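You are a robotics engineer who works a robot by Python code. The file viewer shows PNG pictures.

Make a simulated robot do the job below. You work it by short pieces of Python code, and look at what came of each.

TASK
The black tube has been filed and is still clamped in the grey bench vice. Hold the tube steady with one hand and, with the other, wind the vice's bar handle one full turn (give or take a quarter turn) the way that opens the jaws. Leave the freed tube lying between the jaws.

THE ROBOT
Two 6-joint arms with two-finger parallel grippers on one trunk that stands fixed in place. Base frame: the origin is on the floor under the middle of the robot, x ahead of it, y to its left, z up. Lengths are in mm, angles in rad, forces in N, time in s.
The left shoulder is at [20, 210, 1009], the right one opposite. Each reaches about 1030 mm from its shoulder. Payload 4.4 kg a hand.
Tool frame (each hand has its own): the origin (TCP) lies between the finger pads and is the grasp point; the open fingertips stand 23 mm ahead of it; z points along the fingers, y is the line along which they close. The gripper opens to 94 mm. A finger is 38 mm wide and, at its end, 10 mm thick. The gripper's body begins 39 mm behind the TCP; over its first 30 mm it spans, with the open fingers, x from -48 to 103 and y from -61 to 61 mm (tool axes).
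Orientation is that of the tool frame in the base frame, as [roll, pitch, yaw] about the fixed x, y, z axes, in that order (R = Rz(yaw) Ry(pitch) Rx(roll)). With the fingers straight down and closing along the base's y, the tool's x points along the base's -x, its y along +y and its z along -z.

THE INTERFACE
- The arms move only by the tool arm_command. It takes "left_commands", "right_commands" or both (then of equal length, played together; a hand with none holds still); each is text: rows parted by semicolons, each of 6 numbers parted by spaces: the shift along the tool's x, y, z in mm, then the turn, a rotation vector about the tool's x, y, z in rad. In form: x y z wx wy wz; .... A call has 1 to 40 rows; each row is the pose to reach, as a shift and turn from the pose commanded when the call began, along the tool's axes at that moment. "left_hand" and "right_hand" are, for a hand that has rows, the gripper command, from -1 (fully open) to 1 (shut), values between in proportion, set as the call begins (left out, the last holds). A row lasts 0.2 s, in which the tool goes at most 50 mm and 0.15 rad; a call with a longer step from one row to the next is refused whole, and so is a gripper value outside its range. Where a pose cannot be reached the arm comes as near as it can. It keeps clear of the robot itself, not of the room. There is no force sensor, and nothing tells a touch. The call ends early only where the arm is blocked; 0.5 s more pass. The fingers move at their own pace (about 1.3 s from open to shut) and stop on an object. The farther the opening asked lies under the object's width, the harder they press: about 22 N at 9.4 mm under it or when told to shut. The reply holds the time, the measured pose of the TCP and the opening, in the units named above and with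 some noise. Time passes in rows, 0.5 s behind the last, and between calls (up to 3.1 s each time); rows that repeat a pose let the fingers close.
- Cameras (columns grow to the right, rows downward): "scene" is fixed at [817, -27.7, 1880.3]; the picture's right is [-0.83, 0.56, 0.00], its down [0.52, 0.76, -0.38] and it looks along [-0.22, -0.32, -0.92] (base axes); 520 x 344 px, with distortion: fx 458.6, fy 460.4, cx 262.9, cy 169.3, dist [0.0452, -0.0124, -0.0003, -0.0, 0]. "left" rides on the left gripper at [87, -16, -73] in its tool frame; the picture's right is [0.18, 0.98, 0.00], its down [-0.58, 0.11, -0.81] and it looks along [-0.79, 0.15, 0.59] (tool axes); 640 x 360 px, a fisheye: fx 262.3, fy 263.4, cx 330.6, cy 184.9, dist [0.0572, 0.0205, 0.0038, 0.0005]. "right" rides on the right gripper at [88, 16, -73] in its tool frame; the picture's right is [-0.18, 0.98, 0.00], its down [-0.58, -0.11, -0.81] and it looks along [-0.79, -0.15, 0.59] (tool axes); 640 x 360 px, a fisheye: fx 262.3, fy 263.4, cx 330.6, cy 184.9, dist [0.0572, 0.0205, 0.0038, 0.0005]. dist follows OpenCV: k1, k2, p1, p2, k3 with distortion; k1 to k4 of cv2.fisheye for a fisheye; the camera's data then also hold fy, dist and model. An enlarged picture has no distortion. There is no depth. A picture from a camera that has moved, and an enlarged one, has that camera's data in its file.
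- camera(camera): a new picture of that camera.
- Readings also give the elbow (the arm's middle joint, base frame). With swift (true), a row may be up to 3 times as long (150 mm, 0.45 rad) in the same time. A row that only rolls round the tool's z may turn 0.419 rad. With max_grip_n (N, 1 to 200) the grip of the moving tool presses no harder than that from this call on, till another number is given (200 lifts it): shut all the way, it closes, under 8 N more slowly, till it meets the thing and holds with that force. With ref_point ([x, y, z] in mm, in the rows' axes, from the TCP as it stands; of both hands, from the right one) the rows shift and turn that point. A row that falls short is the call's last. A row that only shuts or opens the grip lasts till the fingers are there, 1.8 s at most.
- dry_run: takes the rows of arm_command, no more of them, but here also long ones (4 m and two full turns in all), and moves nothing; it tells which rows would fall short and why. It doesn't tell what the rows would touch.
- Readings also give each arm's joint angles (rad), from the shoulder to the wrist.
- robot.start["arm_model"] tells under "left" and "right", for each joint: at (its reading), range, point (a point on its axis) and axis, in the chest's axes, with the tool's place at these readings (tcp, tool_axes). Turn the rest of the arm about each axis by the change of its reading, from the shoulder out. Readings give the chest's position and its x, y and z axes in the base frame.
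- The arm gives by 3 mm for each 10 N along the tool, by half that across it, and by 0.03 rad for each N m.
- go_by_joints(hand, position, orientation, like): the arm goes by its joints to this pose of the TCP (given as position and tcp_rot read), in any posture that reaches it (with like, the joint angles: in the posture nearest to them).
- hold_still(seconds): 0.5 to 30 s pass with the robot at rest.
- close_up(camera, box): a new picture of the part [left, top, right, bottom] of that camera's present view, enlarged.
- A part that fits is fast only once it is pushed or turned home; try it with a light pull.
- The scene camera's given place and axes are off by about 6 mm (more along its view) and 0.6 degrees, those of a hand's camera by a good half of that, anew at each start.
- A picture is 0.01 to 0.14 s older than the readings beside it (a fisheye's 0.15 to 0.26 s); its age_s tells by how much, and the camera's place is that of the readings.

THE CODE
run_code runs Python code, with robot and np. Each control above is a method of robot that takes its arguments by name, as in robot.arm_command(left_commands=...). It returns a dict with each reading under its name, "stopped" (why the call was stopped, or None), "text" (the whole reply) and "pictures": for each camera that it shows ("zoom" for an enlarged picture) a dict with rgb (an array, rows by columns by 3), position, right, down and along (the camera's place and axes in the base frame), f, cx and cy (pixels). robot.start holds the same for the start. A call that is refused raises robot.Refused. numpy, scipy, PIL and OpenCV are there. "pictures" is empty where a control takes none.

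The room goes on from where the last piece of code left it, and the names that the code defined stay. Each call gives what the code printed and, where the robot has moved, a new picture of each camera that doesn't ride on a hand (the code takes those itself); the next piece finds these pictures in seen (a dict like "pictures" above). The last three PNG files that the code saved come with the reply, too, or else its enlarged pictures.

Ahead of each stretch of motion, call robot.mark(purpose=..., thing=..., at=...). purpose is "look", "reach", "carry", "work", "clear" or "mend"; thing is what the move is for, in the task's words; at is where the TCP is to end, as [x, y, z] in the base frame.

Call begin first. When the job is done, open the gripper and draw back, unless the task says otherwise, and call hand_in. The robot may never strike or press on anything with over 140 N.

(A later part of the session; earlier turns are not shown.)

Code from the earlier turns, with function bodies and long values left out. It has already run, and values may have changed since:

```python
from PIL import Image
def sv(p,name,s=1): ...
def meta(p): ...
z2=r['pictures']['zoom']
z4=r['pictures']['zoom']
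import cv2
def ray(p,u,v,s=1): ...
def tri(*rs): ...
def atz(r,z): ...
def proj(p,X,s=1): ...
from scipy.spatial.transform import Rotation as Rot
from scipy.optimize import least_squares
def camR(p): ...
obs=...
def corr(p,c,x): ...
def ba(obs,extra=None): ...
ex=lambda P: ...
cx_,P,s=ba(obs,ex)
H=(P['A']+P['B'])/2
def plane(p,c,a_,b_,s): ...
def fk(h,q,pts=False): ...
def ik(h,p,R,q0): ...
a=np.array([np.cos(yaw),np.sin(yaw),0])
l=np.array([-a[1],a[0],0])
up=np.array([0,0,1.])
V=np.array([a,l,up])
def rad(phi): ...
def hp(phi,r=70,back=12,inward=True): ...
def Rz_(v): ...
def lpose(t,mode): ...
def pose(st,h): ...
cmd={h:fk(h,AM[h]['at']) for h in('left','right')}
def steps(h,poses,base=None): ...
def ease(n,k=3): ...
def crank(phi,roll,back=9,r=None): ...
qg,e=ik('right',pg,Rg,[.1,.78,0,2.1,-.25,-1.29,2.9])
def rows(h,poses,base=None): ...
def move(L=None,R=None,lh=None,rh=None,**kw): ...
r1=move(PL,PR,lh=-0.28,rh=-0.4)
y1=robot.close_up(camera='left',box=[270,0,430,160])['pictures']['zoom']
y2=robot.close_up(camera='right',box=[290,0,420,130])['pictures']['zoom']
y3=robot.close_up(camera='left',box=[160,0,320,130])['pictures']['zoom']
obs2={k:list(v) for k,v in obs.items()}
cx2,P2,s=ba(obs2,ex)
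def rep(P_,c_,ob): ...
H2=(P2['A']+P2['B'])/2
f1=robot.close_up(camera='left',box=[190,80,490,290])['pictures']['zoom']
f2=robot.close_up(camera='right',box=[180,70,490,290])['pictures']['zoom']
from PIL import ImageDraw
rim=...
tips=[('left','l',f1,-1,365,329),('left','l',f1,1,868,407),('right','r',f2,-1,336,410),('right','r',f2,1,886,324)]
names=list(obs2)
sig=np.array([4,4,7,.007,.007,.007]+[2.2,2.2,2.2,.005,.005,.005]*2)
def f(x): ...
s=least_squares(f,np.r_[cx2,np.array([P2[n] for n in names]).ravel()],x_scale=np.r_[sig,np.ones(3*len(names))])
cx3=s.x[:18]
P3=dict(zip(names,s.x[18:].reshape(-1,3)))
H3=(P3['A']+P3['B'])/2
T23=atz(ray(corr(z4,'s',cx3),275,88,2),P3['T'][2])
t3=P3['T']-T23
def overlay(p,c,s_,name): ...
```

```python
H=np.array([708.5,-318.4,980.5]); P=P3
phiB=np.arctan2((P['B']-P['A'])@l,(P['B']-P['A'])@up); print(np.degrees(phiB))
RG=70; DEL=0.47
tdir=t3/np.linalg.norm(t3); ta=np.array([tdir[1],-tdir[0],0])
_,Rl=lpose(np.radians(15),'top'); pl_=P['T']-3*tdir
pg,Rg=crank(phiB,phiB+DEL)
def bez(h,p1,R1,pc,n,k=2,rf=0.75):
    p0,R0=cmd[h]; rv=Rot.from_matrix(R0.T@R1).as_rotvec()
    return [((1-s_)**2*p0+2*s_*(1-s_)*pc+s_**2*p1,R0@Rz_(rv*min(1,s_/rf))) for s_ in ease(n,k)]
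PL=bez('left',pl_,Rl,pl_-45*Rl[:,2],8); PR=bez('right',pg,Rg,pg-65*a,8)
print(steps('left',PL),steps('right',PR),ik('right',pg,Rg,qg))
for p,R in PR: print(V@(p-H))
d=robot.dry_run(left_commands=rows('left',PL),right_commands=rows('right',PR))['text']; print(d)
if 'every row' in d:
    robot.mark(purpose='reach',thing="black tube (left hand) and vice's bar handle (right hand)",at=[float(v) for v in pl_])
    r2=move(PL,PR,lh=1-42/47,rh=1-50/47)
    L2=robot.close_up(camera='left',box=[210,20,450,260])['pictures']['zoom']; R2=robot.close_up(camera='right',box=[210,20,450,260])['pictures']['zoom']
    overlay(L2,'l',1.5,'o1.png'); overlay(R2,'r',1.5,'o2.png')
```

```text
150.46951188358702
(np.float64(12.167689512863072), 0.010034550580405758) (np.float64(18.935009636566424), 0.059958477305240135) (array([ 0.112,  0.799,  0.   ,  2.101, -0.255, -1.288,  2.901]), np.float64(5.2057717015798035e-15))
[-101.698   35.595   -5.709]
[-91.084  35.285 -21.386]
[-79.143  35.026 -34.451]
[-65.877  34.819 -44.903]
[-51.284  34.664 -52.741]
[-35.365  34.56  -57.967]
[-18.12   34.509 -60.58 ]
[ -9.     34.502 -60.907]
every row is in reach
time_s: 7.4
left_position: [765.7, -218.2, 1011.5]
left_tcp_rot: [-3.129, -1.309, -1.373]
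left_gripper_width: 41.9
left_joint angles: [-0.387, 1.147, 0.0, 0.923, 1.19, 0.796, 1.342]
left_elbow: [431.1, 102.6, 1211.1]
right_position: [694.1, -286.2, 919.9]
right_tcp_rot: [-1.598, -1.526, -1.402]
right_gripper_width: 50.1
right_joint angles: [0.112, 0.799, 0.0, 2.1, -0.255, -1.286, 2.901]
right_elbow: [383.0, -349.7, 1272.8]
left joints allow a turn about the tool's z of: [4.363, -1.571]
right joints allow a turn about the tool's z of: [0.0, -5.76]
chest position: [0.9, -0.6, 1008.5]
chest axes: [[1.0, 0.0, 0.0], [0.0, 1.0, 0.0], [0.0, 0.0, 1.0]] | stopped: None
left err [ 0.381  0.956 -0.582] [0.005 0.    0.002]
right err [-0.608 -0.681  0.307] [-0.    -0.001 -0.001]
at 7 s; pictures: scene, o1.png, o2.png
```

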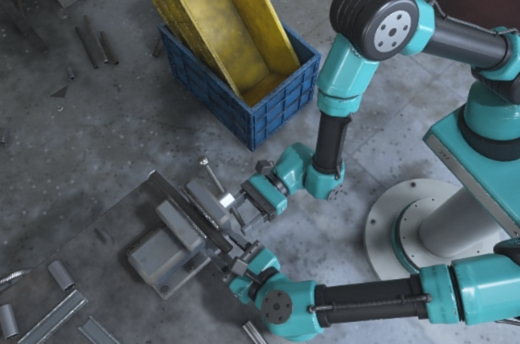

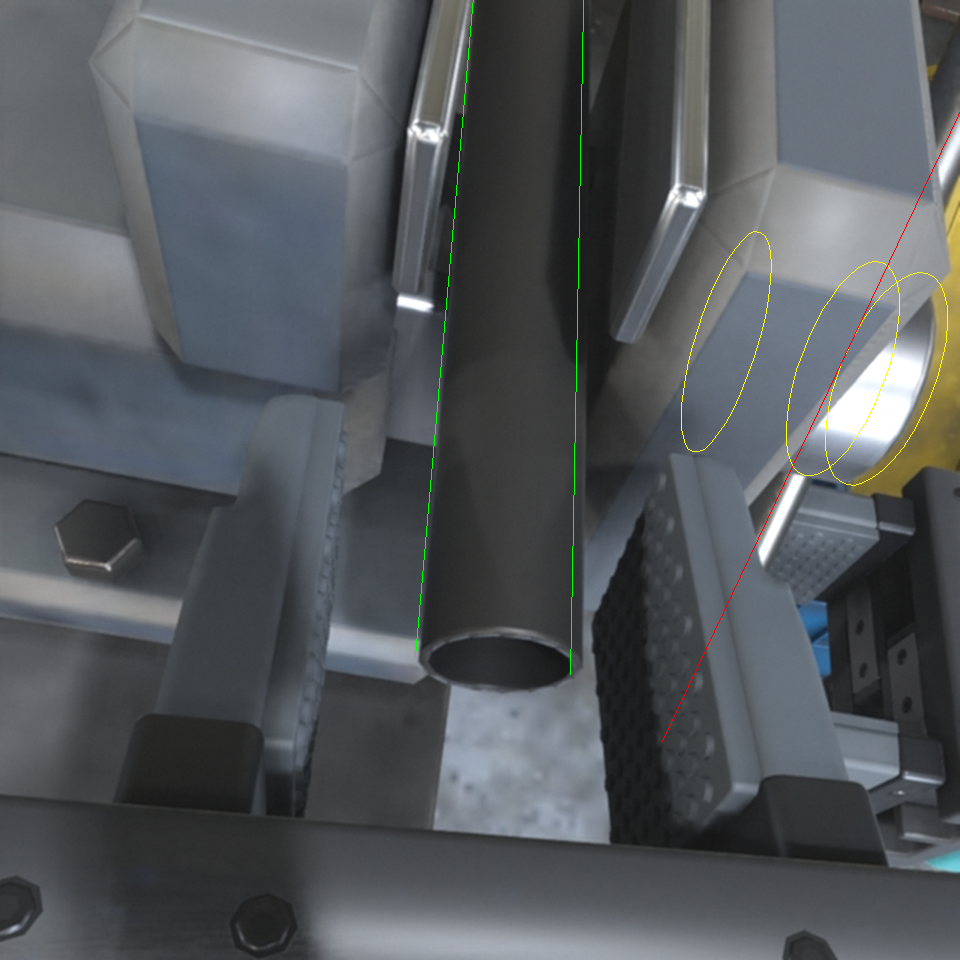

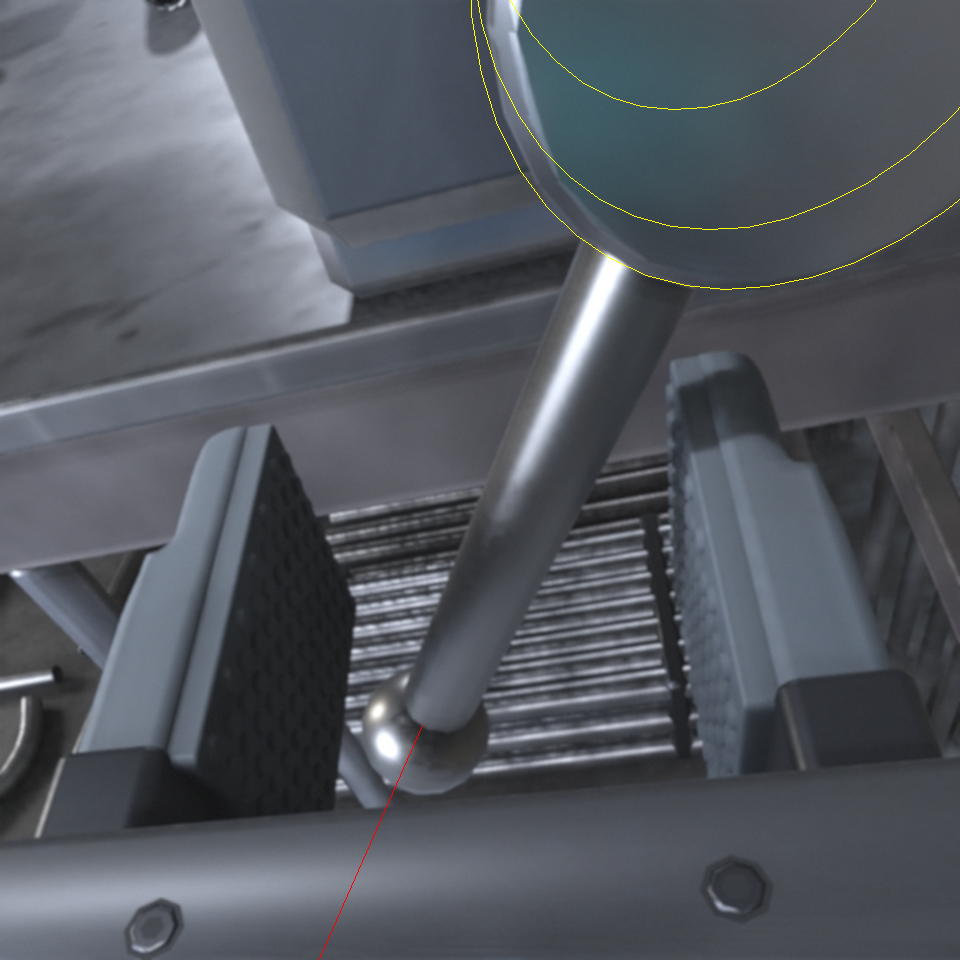

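```python
pm_,Rm=pose(r2,'left')
X=atz(ray(corr(L2,'l',cx3),501,659,1.5),P['T'][2]); off=Rm.T@(X-pm_); print('tube end in tool',off)
S0=robot.close_up(camera='scene',box=[135,160,245,270])['pictures']['zoom']
pl2=pl_+Rl[:,1]*float(np.clip(off[1],-1.5,1.5))
robot.mark(purpose='reach',thing='black tube',at=[float(v) for v in pl2])
r3=move(L=[(pl2,Rl)]*2,lh=1)
L3=robot.close_up(camera='left',box=[210,20,450,260])['pictures']['zoom']; sv(L3,'o1.png',1.5)
S1=robot.close_up(camera='scene',box=[135,160,245,270])['pictures']['zoom']; sv(S1,'o2.png',2)
```

```text
tube end in tool [ 0.284  1.461 -1.21 ]
time_s: 8.0
left_position: [764.7, -220.4, 1011.4]
left_tcp_rot: [-3.129, -1.309, -1.373]
left_gripper_width: 21.7
left_joint angles: [-0.389, 1.143, 0.0, 0.93, 1.196, 0.792, 1.337]
left_elbow: [428.5, 105.3, 1212.2]
right_position: [694.1, -286.4, 919.7]
right_tcp_rot: [-1.609, -1.526, -1.394]
right_gripper_width: 50.1
right_joint angles: [0.112, 0.799, 0.0, 2.1, -0.255, -1.286, 2.901]
right_elbow: [381.8, -350.0, 1275.3]
left joints allow a turn about the tool's z of: [4.363, -1.571]
chest position: [0.9, -0.6, 1008.5]
chest axes: [[1.0, 0.0, 0.0], [0.0, 1.0, 0.0], [0.0, 0.0, 1.0]] | stopped: None
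left err [ 0.812 -0.947 -0.682] [0.005 0.    0.002]
at 8 s; pictures: scene, o1.png, o2.png
```

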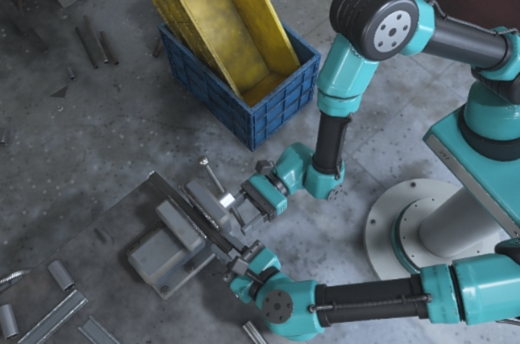

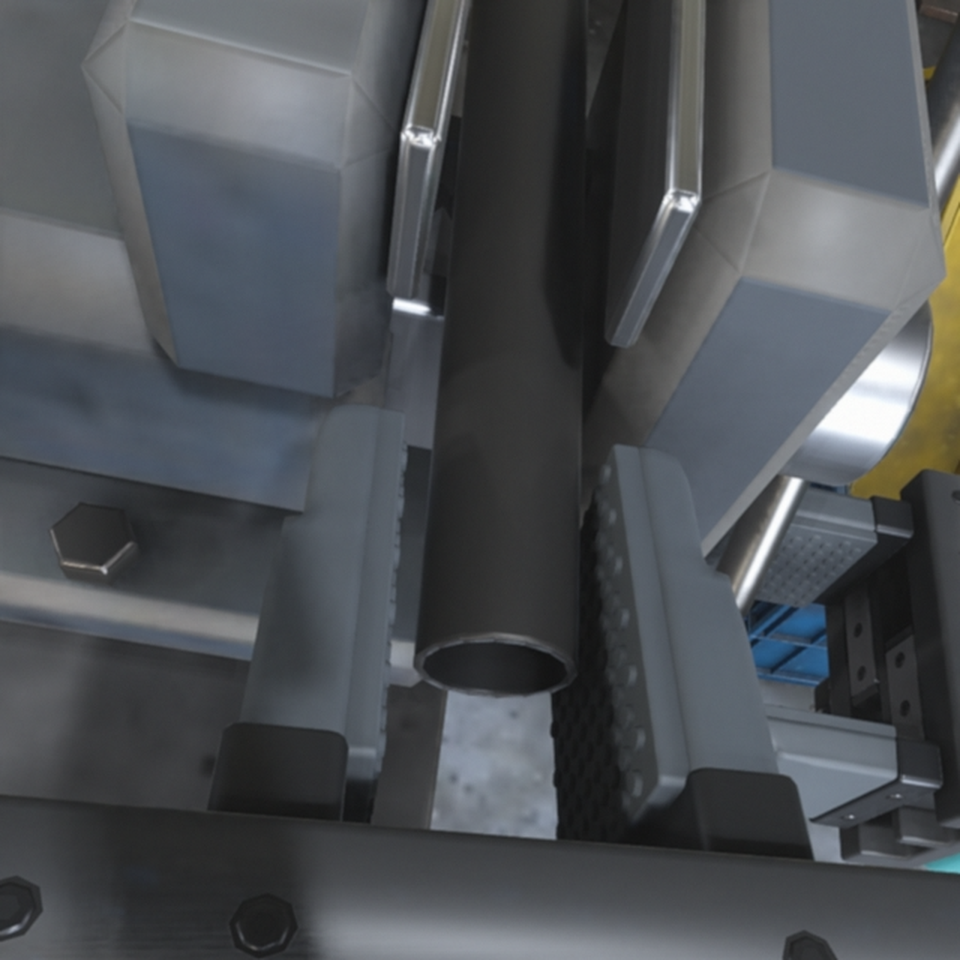

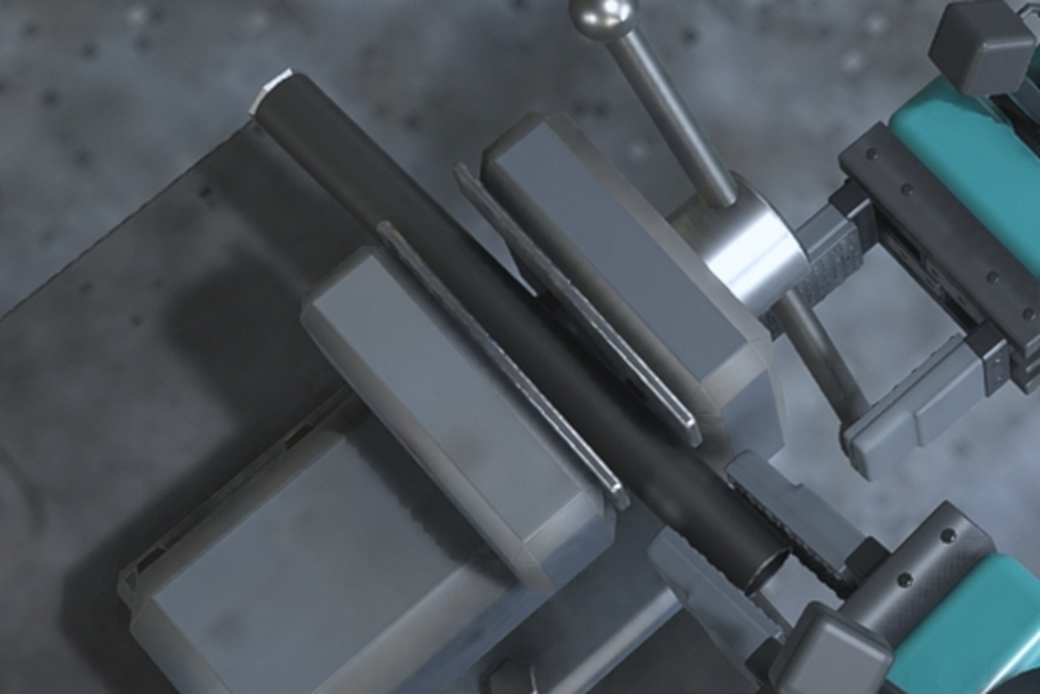

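```python
robot.mark(purpose='reach',thing="vice's bar handle",at=[float(v) for v in pg])
r4=move(R=[(pg,Rg)],rh=1)
PITCH=4.0
def cr(t_,b0=9,t0=0): 
    roll=DEL if t_<DEL else t_
    return crank(phiB+t_,phiB+min(roll,2*np.pi-0.02),back=b0+PITCH*(t_-t0)/(2*np.pi))
T1=np.pi/2
seg=[cr(T1*s_) for s_ in ease(12,2)]
print(steps('right',seg))
if 15<r4['right_gripper_width']<40:
    robot.mark(purpose='work',thing="vice's bar handle",at=[float(v) for v in seg[-1][0]])
    r5=move(R=seg)
    L4=robot.close_up(camera='left',box=[210,20,450,260])['pictures']['zoom']; sv(L4,'o1.png',1.5)
    S2=robot.close_up(camera='scene',box=[135,160,245,270])['pictures']['zoom']; sv(S2,'o2.png',2)
    R4=robot.close_up(camera='right',box=[210,20,450,260])['pictures']['zoom']; sv(R4,'o3.png',1.5)
```

```text
time_s: 8.8
left_position: [763.0, -218.8, 1012.2]
left_tcp_rot: [-3.129, -1.307, -1.375]
left_gripper_width: 21.7
left_joint angles: [-0.389, 1.143, 0.0, 0.93, 1.194, 0.792, 1.339]
left_elbow: [430.6, 105.7, 1212.8]
right_position: [694.4, -287.6, 919.5]
right_tcp_rot: [-1.613, -1.502, -1.389]
right_gripper_width: 30.1
right_joint angles: [0.115, 0.799, 0.0, 2.098, -0.255, -1.283, 2.923]
right_elbow: [379.6, -349.8, 1273.8]
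right joints allow a turn about the tool's z of: [0.0, -5.76]
chest position: [1.0, -0.8, 1008.5]
chest axes: [[1.0, -0.0006, -0.0001], [0.0006, 1.0, 0.0002], [0.0001, -0.0002, 1.0]] | stopped: None
right err [-0.308 -2.081 -0.093] [-0.002 -0.003  0.023]
(np.float64(9.98789938023361), 0.14279966607226366)
time_s: 11.5
left_position: [765.1, -219.3, 1010.5]
left_tcp_rot: [-3.131, -1.307, -1.373]
left_gripper_width: 21.7
left_joint angles: [-0.389, 1.143, 0.0, 0.93, 1.194, 0.792, 1.339]
left_elbow: [428.3, 103.8, 1214.1]
right_position: [707.1, -379.7, 945.0]
right_tcp_rot: [1.566, -0.522, 1.717]
right_gripper_width: 11.8
right_joint angles: [0.265, 0.726, 0.0, 2.026, -0.438, -1.169, 1.908]
right_elbow: [346.6, -402.0, 1281.0]
right joints allow a turn about the tool's z of: [1.047, -4.887]
chest position: [0.9, -0.6, 1008.5]
chest axes: [[1.0, 0.0001, 0.0], [-0.0001, 1.0, 0.0], [0.0, 0.0, 1.0]] | stopped: None
right err [-0.12   0.409 -0.998] [-0.003  0.004  0.007]
at 11 s; pictures: scene, o1.png, o2.png, o3.png
```

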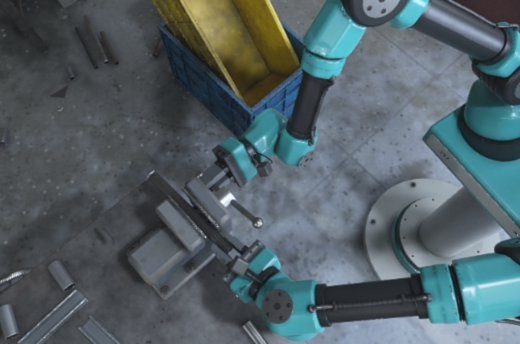

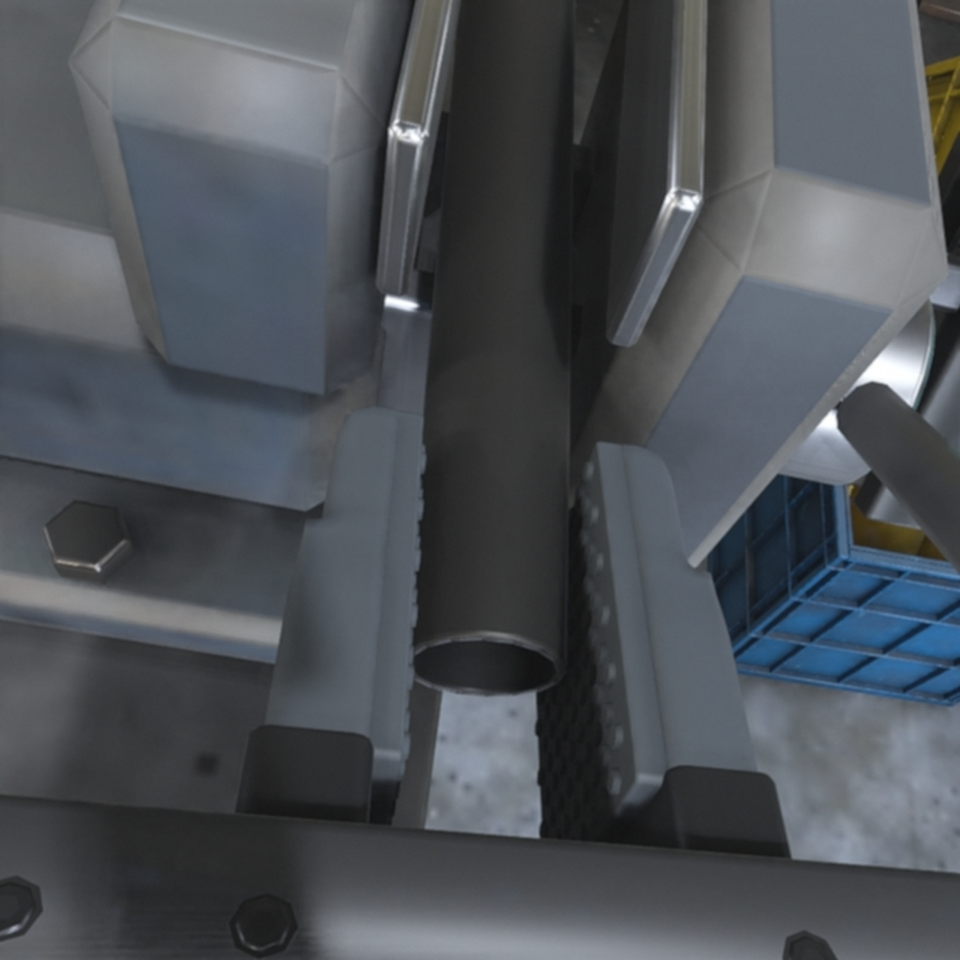

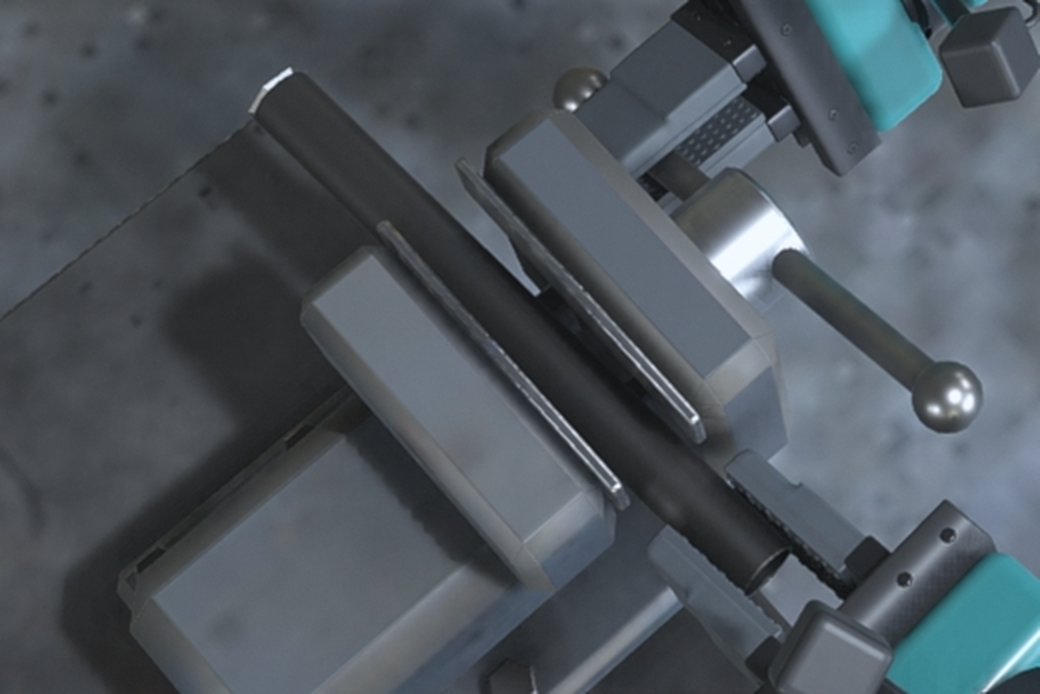

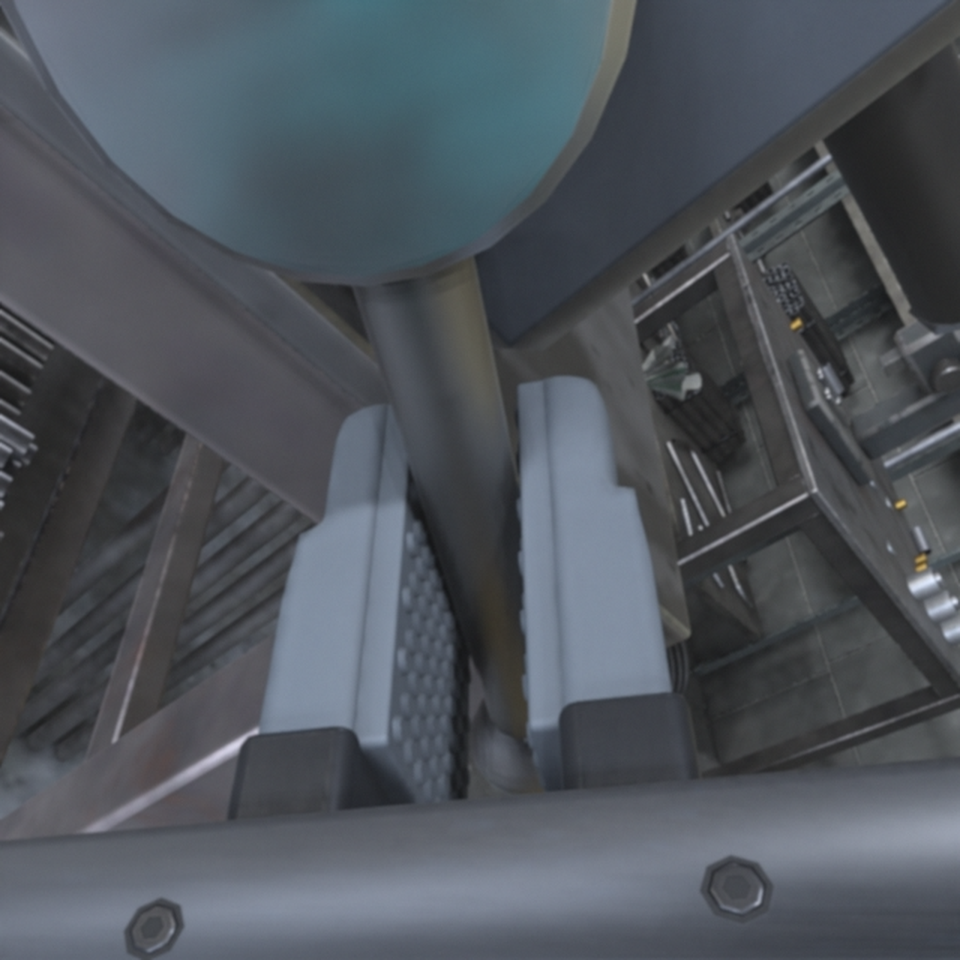

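```python
def jaw_shift(Sa,Sb):
    g=lambda p:cv2.GaussianBlur(cv2.cvtColor(p['rgb'],cv2.COLOR_RGB2GRAY).astype(np.float32),(0,0),.7)
    ga,gb=g(Sa),g(Sb); up_=lambda im:cv2.resize(im,None,fx=8,fy=8,interpolation=cv2.INTER_CUBIC)
    x0,y0,x1,y1_=325,190,356,226
    t=up_(ga)[y0*8:y1_*8,x0*8:x1*8]; w=up_(gb)[(y0-14)*8:(y1_+14)*8,(x0-14)*8:(x1+14)*8]
    m=cv2.matchTemplate(w,t,cv2.TM_CCOEFF_NORMED); _,v,_,loc=cv2.minMaxLoc(m); d=np.array(loc)/8-14
    q=corr(Sa,'s',cx3); return V@(atz(ray(q,346+d[0],211+d[1]),1054)-atz(ray(q,346,211),1054)),v
sh=jaw_shift(S1,S2); print(sh)
PITCH=float(np.clip(-sh[0][0]*4,4,6)); print(PITCH)
seg=[cr(T1+(2*np.pi-T1)*s_,b0=10,t0=T1) for s_ in ease(34,2)]
print(steps('right',seg))
d=robot.dry_run(right_commands=rows('right',seg))['text']; print(d)
if 'every row' in d:
    robot.mark(purpose='work',thing="vice's bar handle",at=[float(v) for v in seg[-1][0]])
    r6=move(R=seg)
    L5=robot.close_up(camera='left',box=[210,20,450,260])['pictures']['zoom']; sv(L5,'o1.png',1.5)
    S3=robot.close_up(camera='scene',box=[135,160,245,270])['pictures']['zoom']; sv(S3,'o2.png',2)
    R5=robot.close_up(camera='right',box=[210,20,450,260])['pictures']['zoom']; sv(R5,'o3.png',1.5)
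    print(jaw_shift(S1,S3))
```

```text
(array([-1.499,  0.047,  0.   ]), 0.9906095266342163)
5.995410199807256
(np.float64(9.988415097996791), 0.14279966607226413)
every row is in reach
time_s: 18.6
left_position: [765.2, -219.3, 1010.5]
left_tcp_rot: [-3.131, -1.307, -1.373]
left_gripper_width: 21.7
left_joint angles: [-0.389, 1.143, 0.0, 0.929, 1.192, 0.792, 1.34]
left_elbow: [428.3, 103.8, 1214.1]
right_position: [688.2, -285.8, 920.7]
right_tcp_rot: [-1.568, -1.019, -1.431]
right_gripper_width: 11.8
right_joint angles: [0.112, 0.792, 0.0, 2.119, -0.253, -1.3, -2.88]
right_elbow: [382.2, -348.6, 1277.4]
right joints allow a turn about the tool's z of: [5.76, 0.0]
chest position: [1.0, -0.6, 1008.5]
chest axes: [[1.0, 0.0001, -0.0001], [-0.0001, 1.0, 0.0001], [0.0001, -0.0001, 1.0]] | stopped: None
right err [-1.067  0.497  1.107] [0.001 0.001 0.016]
(array([-6.092, -0.143,  0.   ]), 0.8571582436561584)
at 19 s; pictures: scene, o1.png, o2.png, o3.png
```

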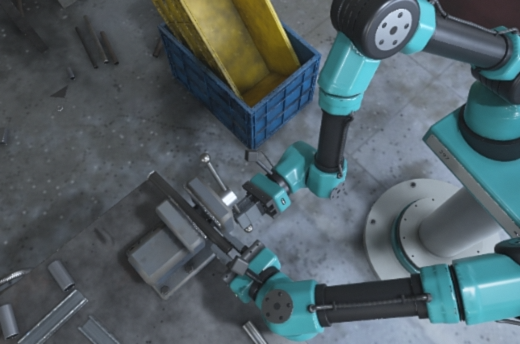

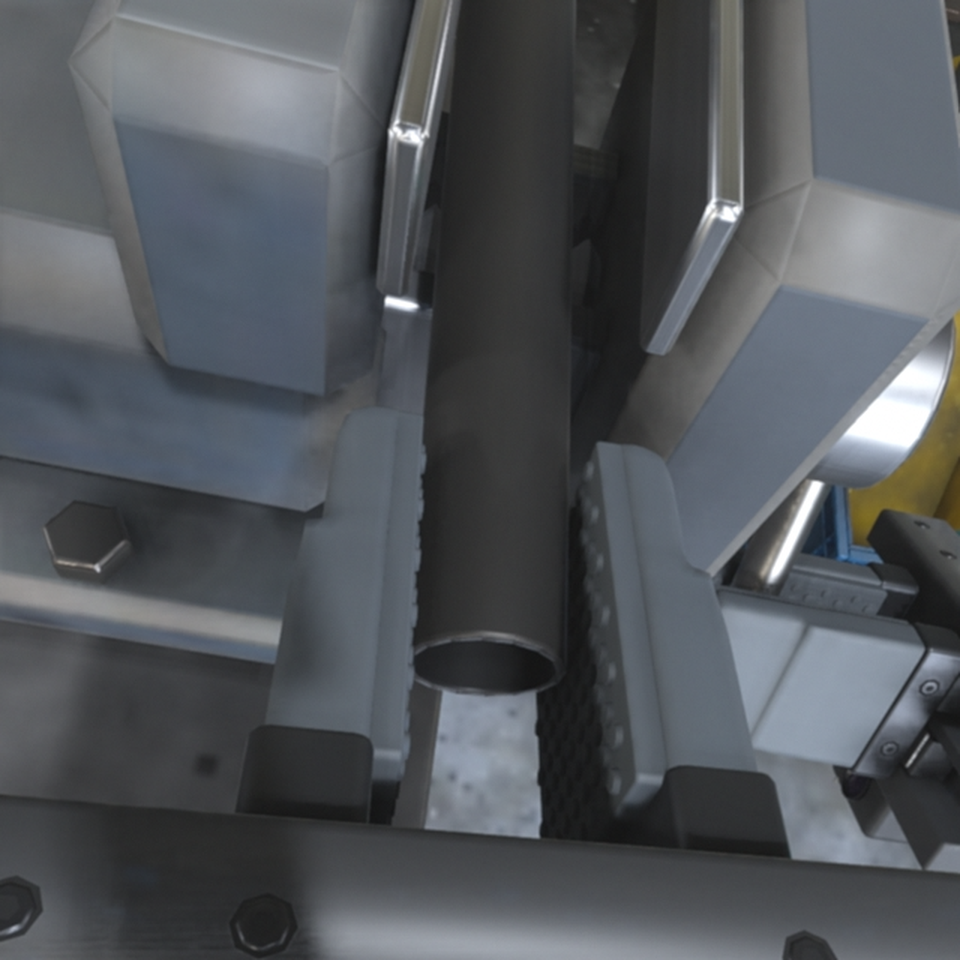

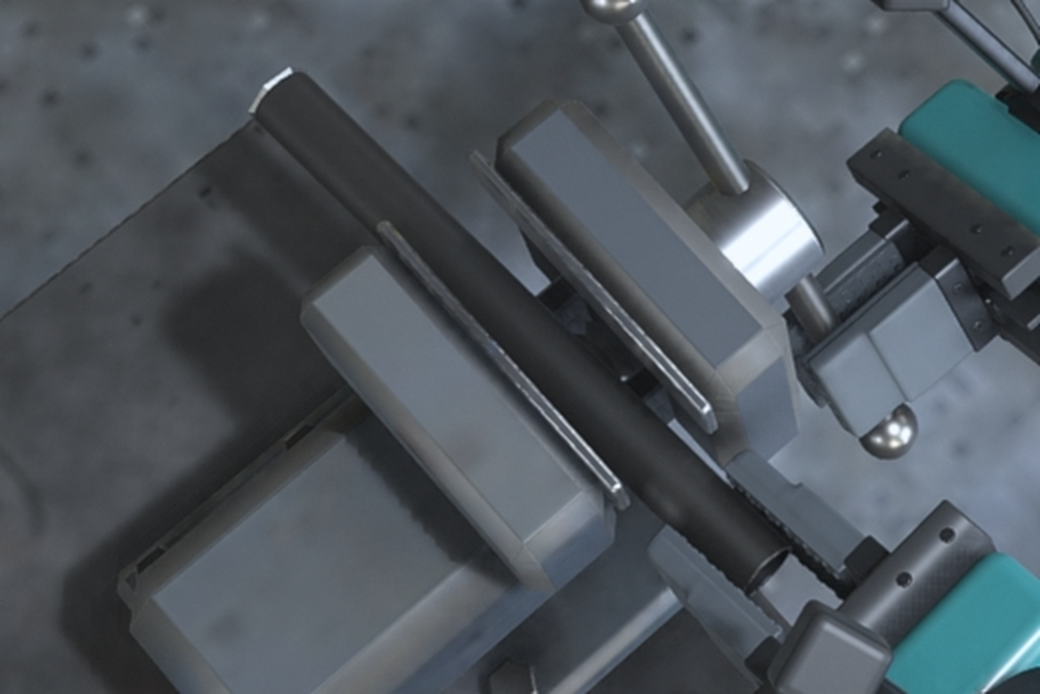

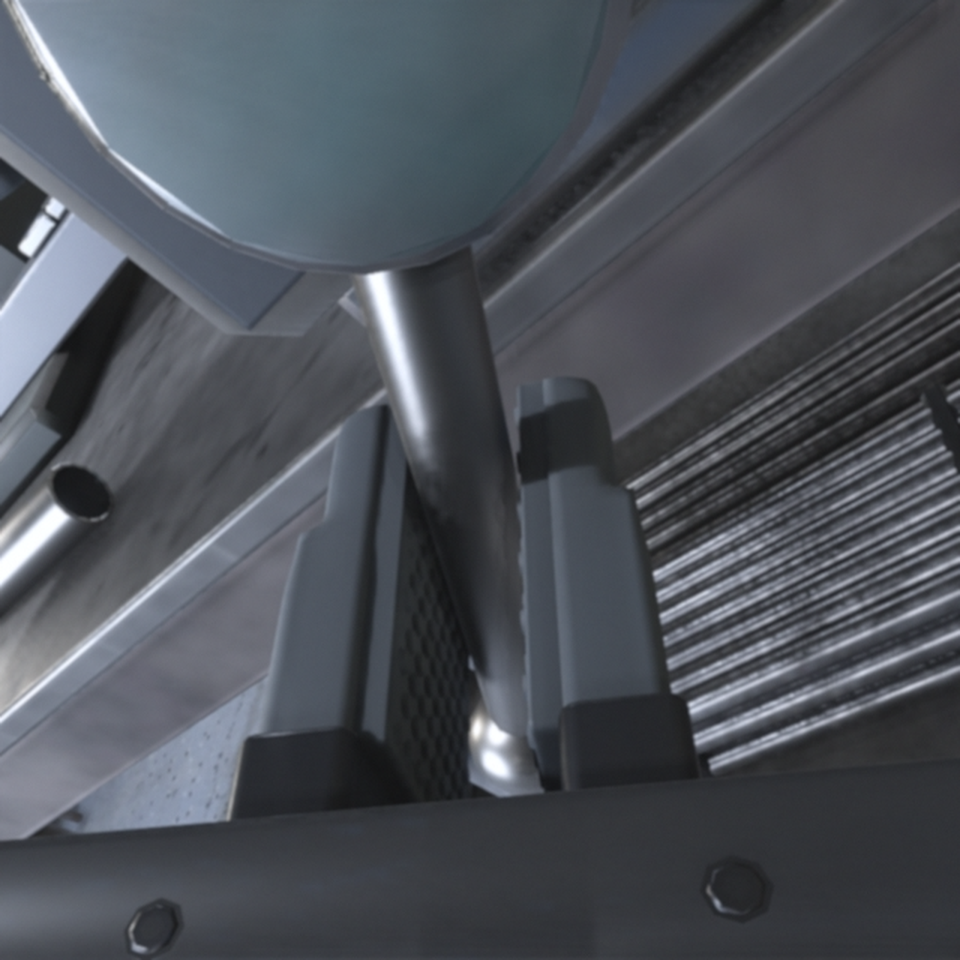

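```python
zs=P['T'][2]-10.9
print('slide near edge',V@(atz(ray(corr(L5,'l',cx3),402,303,1.5),zs-.5)-H),V@(atz(ray(corr(y1,'l',cx3),345,397,2),zs-.5)-H))
print('tri',V@(tri(ray(corr(L5,'l',cx3),402,303,1.5),ray(corr(y1,'l',cx3),345,397,2))[0]-H))
q=corr(S3,'s',cx3)
print('slide far edge',V@(atz(ray(q,548,287,2),zs)-H))
e1=atz(ray(q,767,570,2),P['T'][2]); e2=atz(ray(q,272,90,2),P['T'][2]); print(V@(e1-H),V@(e2-H),V@((e1+e2)/2-H))
Z=robot.close_up(camera='scene',box=[165,183,251,240])['pictures']['zoom']
im=(255*(Z['rgb']/255.)**0.55).astype(np.uint8); Image.fromarray(im).resize((1300,867),Image.LANCZOS).save('o1.png')
Z2=robot.close_up(camera='left',box=[280,0,420,140])['pictures']['zoom']
im=(255*(Z2['rgb']/255.)**0.55).astype(np.uint8); Image.fromarray(im).resize((960,960),Image.LANCZOS).save('o2.png')
```

```text
slide near edge [88.881 24.835 20.182] [89.824 26.533 20.182]
tri [89.77  18.169 13.044]
slide far edge [ 61.062 -24.293  20.682]
[70.3   93.381 31.582] [  85.483 -132.124   31.582] [ 77.891 -19.372  31.582]
at 19 s; pictures: o1.png, o2.png
```

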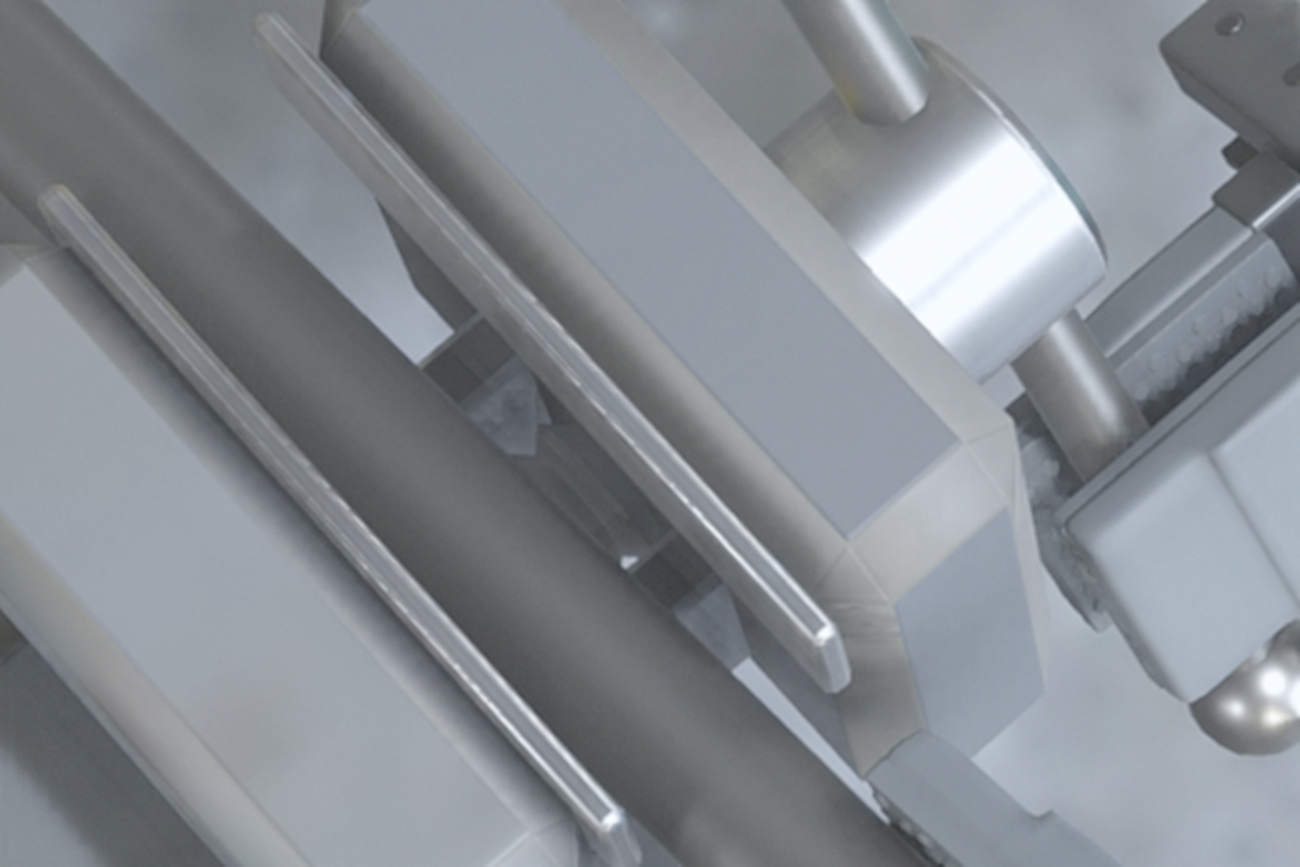

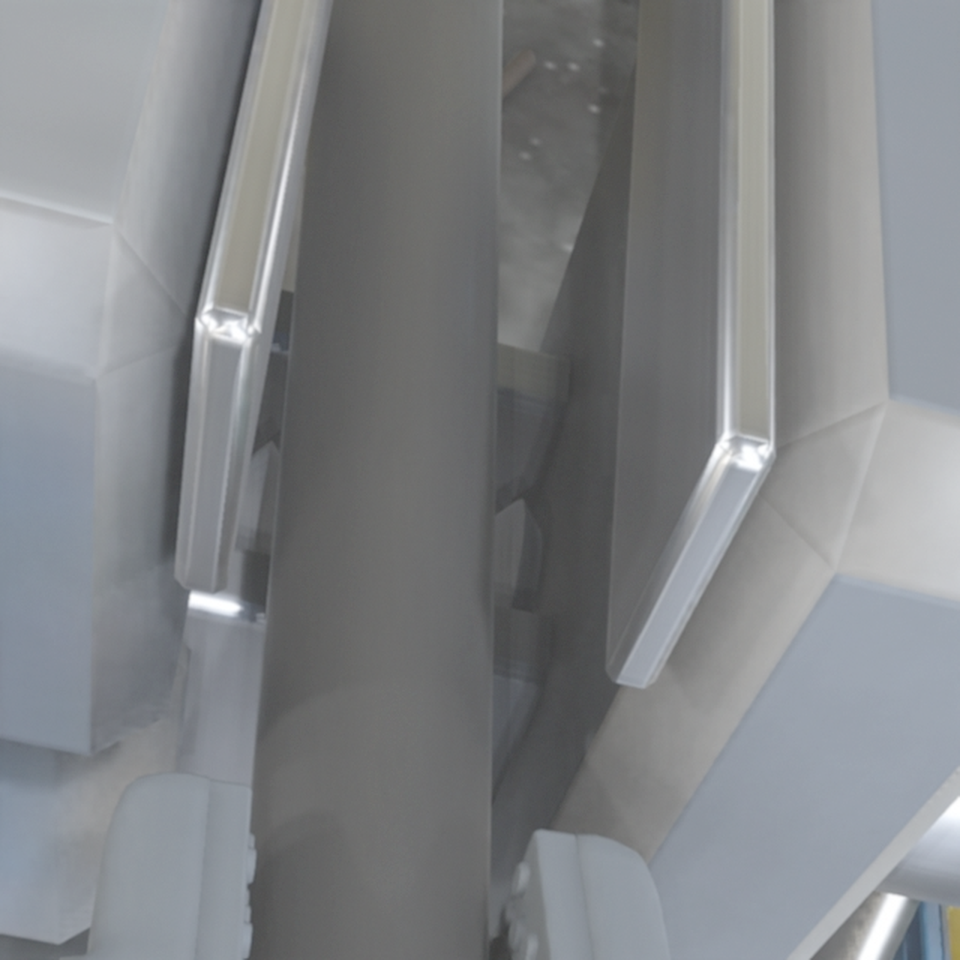

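```python
qs_=corr(Z,'s',cx3); ql_=corr(Z2,'l',cx3)
for zz in(zs,zs-2):
    print('z',zz-H[2])
    for uv in((420,367),(478,315),(455,400),(632,568),(672,535),(672,608)): print(' scene',uv,V@(atz(ray(qs_,*uv,2.5),zz)-H))
    for uv in((500,344),(570,356),(500,388),(500,607),(500,672)): print(' left',uv,V@(atz(ray(ql_,*uv,1.5),zz)-H))
```

```text
z 20.682404858582572
 scene (420, 367) [ 65.806 -24.122  20.682]
 scene (478, 315) [ 55.537 -24.517  20.682]
 scene (455, 400) [ 65.289 -17.446  20.682]
 scene (632, 568) [62.8   16.051 20.682]
 scene (672, 535) [56.05  16.163 20.682]
 scene (672, 608) [62.421 23.744 20.682]
 left (500, 344) [ 62.37  -21.812  20.682]
 left (570, 356) [ 53.885 -22.718  20.682]
 left (500, 388) [ 61.822 -14.771  20.682]
 left (500, 607) [59.32  17.353 20.682]
 left (500, 672) [58.643 26.045 20.682]
z 18.682404858582572
 scene (420, 367) [ 65.609 -24.804  18.682]
 scene (478, 315) [ 55.317 -25.199  18.682]
 scene (455, 400) [ 65.091 -18.113  18.682]
 scene (632, 568) [62.597 15.461 18.682]
 scene (672, 535) [55.831 15.572 18.682]
 scene (672, 608) [62.217 23.171 18.682]
 left (500, 344) [ 62.018 -24.498  18.682]
 left (570, 356) [ 53.388 -25.42   18.682]
 left (500, 388) [ 61.46  -17.336  18.682]
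 left (500, 607) [58.916 15.335 18.682]
 left (500, 672) [58.227 24.176 18.682]
at 19 s; pictures: none, as the robot has not moved
```

```python
p0,R0=cmd['right']
seg=[(p0,R0)]+[(p0-110*a*s_,R0) for s_ in (0.01,0.08,0.25,0.5,0.75,0.92,1.0)]
robot.mark(purpose='clear',thing="vice's bar handle",at=[float(v) for v in seg[-1][0]])
r7=move(R=seg,rh=-1)
p0,R0=cmd['left']
seg=[(p0+12*tdir*s_,R0) for s_ in (0.3,0.7,1.0)]
robot.mark(purpose='carry',thing='black tube',at=[float(v) for v in seg[-1][0]])
r8=move(L=seg)
S4=robot.close_up(camera='scene',box=[130,145,260,275])['pictures']['zoom']; sv(S4,'o2.png',2)
L6=robot.close_up(camera='left',box=[210,20,450,260])['pictures']['zoom']; sv(L6,'o1.png',1.5)
```

```text
time_s: 21.6
left_position: [765.1, -219.3, 1010.6]
left_tcp_rot: [-3.129, -1.307, -1.373]
left_gripper_width: 21.7
left_joint angles: [-0.389, 1.143, 0.0, 0.93, 1.192, 0.792, 1.339]
left_elbow: [428.3, 103.8, 1214.1]
right_position: [579.0, -300.5, 918.8]
right_tcp_rot: [-1.571, -1.033, -1.432]
right_gripper_width: 93.6
right_joint angles: [0.185, 0.719, 0.0, 2.419, -0.316, -1.518, -2.95]
right_elbow: [353.8, -379.3, 1292.1]
right joints allow a turn about the tool's z of: [5.934, 0.0]
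chest position: [0.9, -0.6, 1008.5]
chest axes: [[1.0, 0.0, 0.0], [0.0, 1.0, 0.0], [0.0, 0.0, 1.0]] | stopped: None
right err [-1.374  1.364 -0.793] [-0.003  0.002  0.002]
time_s: 22.7
left_position: [761.9, -205.6, 1012.1]
left_tcp_rot: [-3.129, -1.307, -1.373]
left_gripper_width: 21.7
left_joint angles: [-0.375, 1.122, 0.0, 0.967, 1.204, 0.799, 1.312]
left_elbow: [427.6, 117.7, 1218.6]
right_position: [579.5, -300.3, 918.8]
right_tcp_rot: [-1.571, -1.033, -1.432]
right_gripper_width: 93.6
right_joint angles: [0.185, 0.719, 0.0, 2.419, -0.316, -1.518, -2.95]
right_elbow: [353.8, -379.3, 1292.1]
left joints allow a turn about the tool's z of: [4.189, -1.571]
chest position: [0.9, -0.6, 1008.5]
chest axes: [[1.0, 0.0, 0.0], [0.0, 1.0, 0.0], [0.0, 0.0, 1.0]] | stopped: None
left err [0.457 2.105 0.018] [ 0.005 -0.002  0.002]
at 23 s; pictures: scene, o2.png, o1.png
```

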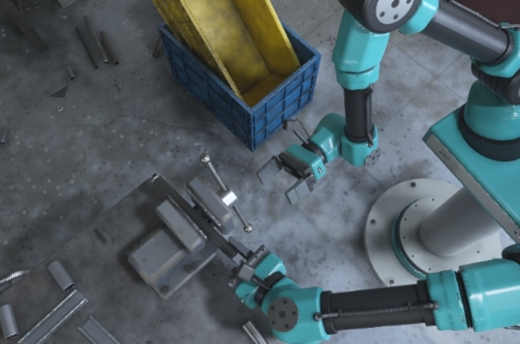

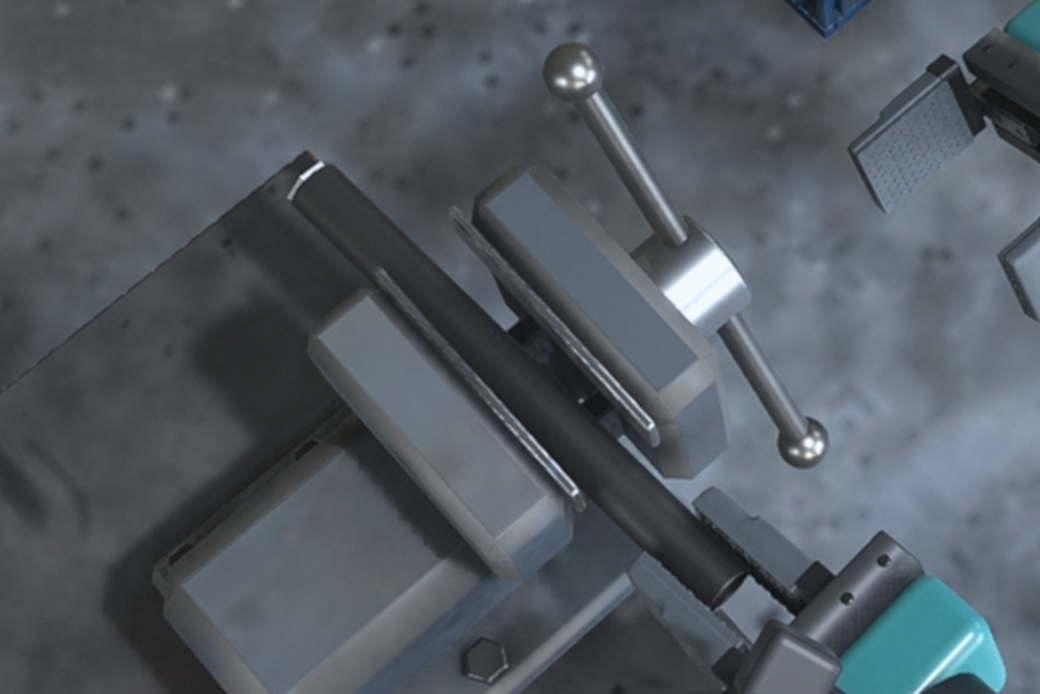

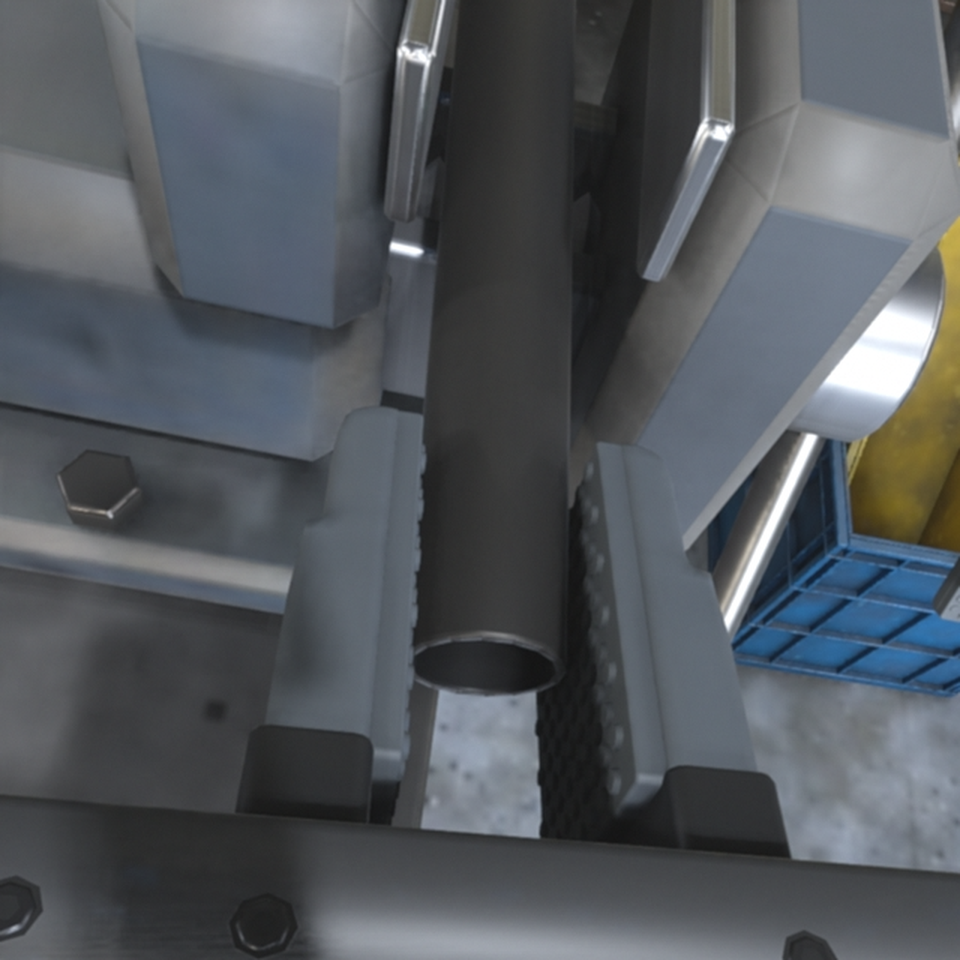

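```python
p0,R0=cmd['left']
seg=[(p0,R0)]*2+[(p0-105*R0[:,2]*s_+20*up*s_**2,R0) for s_ in (0.03,0.15,0.35,0.6,0.82,0.95,1.0)]
robot.mark(purpose='clear',thing='black tube',at=[float(v) for v in seg[-1][0]])
r9=move(L=seg,lh=-1)
S5=robot.close_up(camera='scene',box=[130,145,260,275])['pictures']['zoom']; sv(S5,'o2.png',2)
L7=robot.close_up(camera='left',box=[250,0,430,150])['pictures']['zoom']; sv(L7,'o1.png',1.5)
S6=robot.close_up(camera='scene',box=[135,160,245,270])['pictures']['zoom']; print(jaw_shift(S1,S6))
q=corr(S5,'s',cx3); Hn=H-6.1*a
def onplane(r_):
    o,d=r_; return o+d*((Hn-o)@a)/(d@a)
print('expected balls',proj(q,P['A']-6.1*a,2),proj(q,P['B']-6.1*a,2))
for deg in(-4,-2,0):
    print(deg,proj(q,Hn+111*rad(phiB+np.pi+np.radians(deg)),2),proj(q,Hn+111*rad(phiB+np.radians(deg)),2))
```

```text
time_s: 25.8
left_position: [741.6, -109.1, 1059.4]
left_tcp_rot: [3.133, -1.309, -1.354]
left_gripper_width: 94.0
left_joint angles: [-0.286, 0.929, 0.0, 1.171, 1.197, 0.867, 1.265]
left_elbow: [402.0, 186.7, 1280.0]
right_position: [579.4, -300.3, 918.8]
right_tcp_rot: [-1.571, -1.033, -1.432]
right_gripper_width: 93.6
right_joint angles: [0.185, 0.719, 0.0, 2.419, -0.316, -1.518, -2.95]
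right_elbow: [353.8, -379.3, 1292.1]
left joints allow a turn about the tool's z of: [4.189, -1.745]
chest position: [0.9, -0.6, 1008.5]
chest axes: [[1.0, 0.0, 0.0], [0.0, 1.0, 0.0], [0.0, 0.0, 1.0]] | stopped: None
left err [ 0.82  -0.69   0.142] [ 0.003  0.    -0.003]
(array([-6.097, -0.036,  0.   ]), 0.8530541062355042)
expected balls [579.684  75.562] [799.935 438.22 ]
-4 [569.078  68.501] [810.462 447.566]
-2 [574.249  72.314] [805.343 443.234]
0 [579.617  76.414] [800.132 438.732]
at 26 s; pictures: scene, o2.png, o1.png
```

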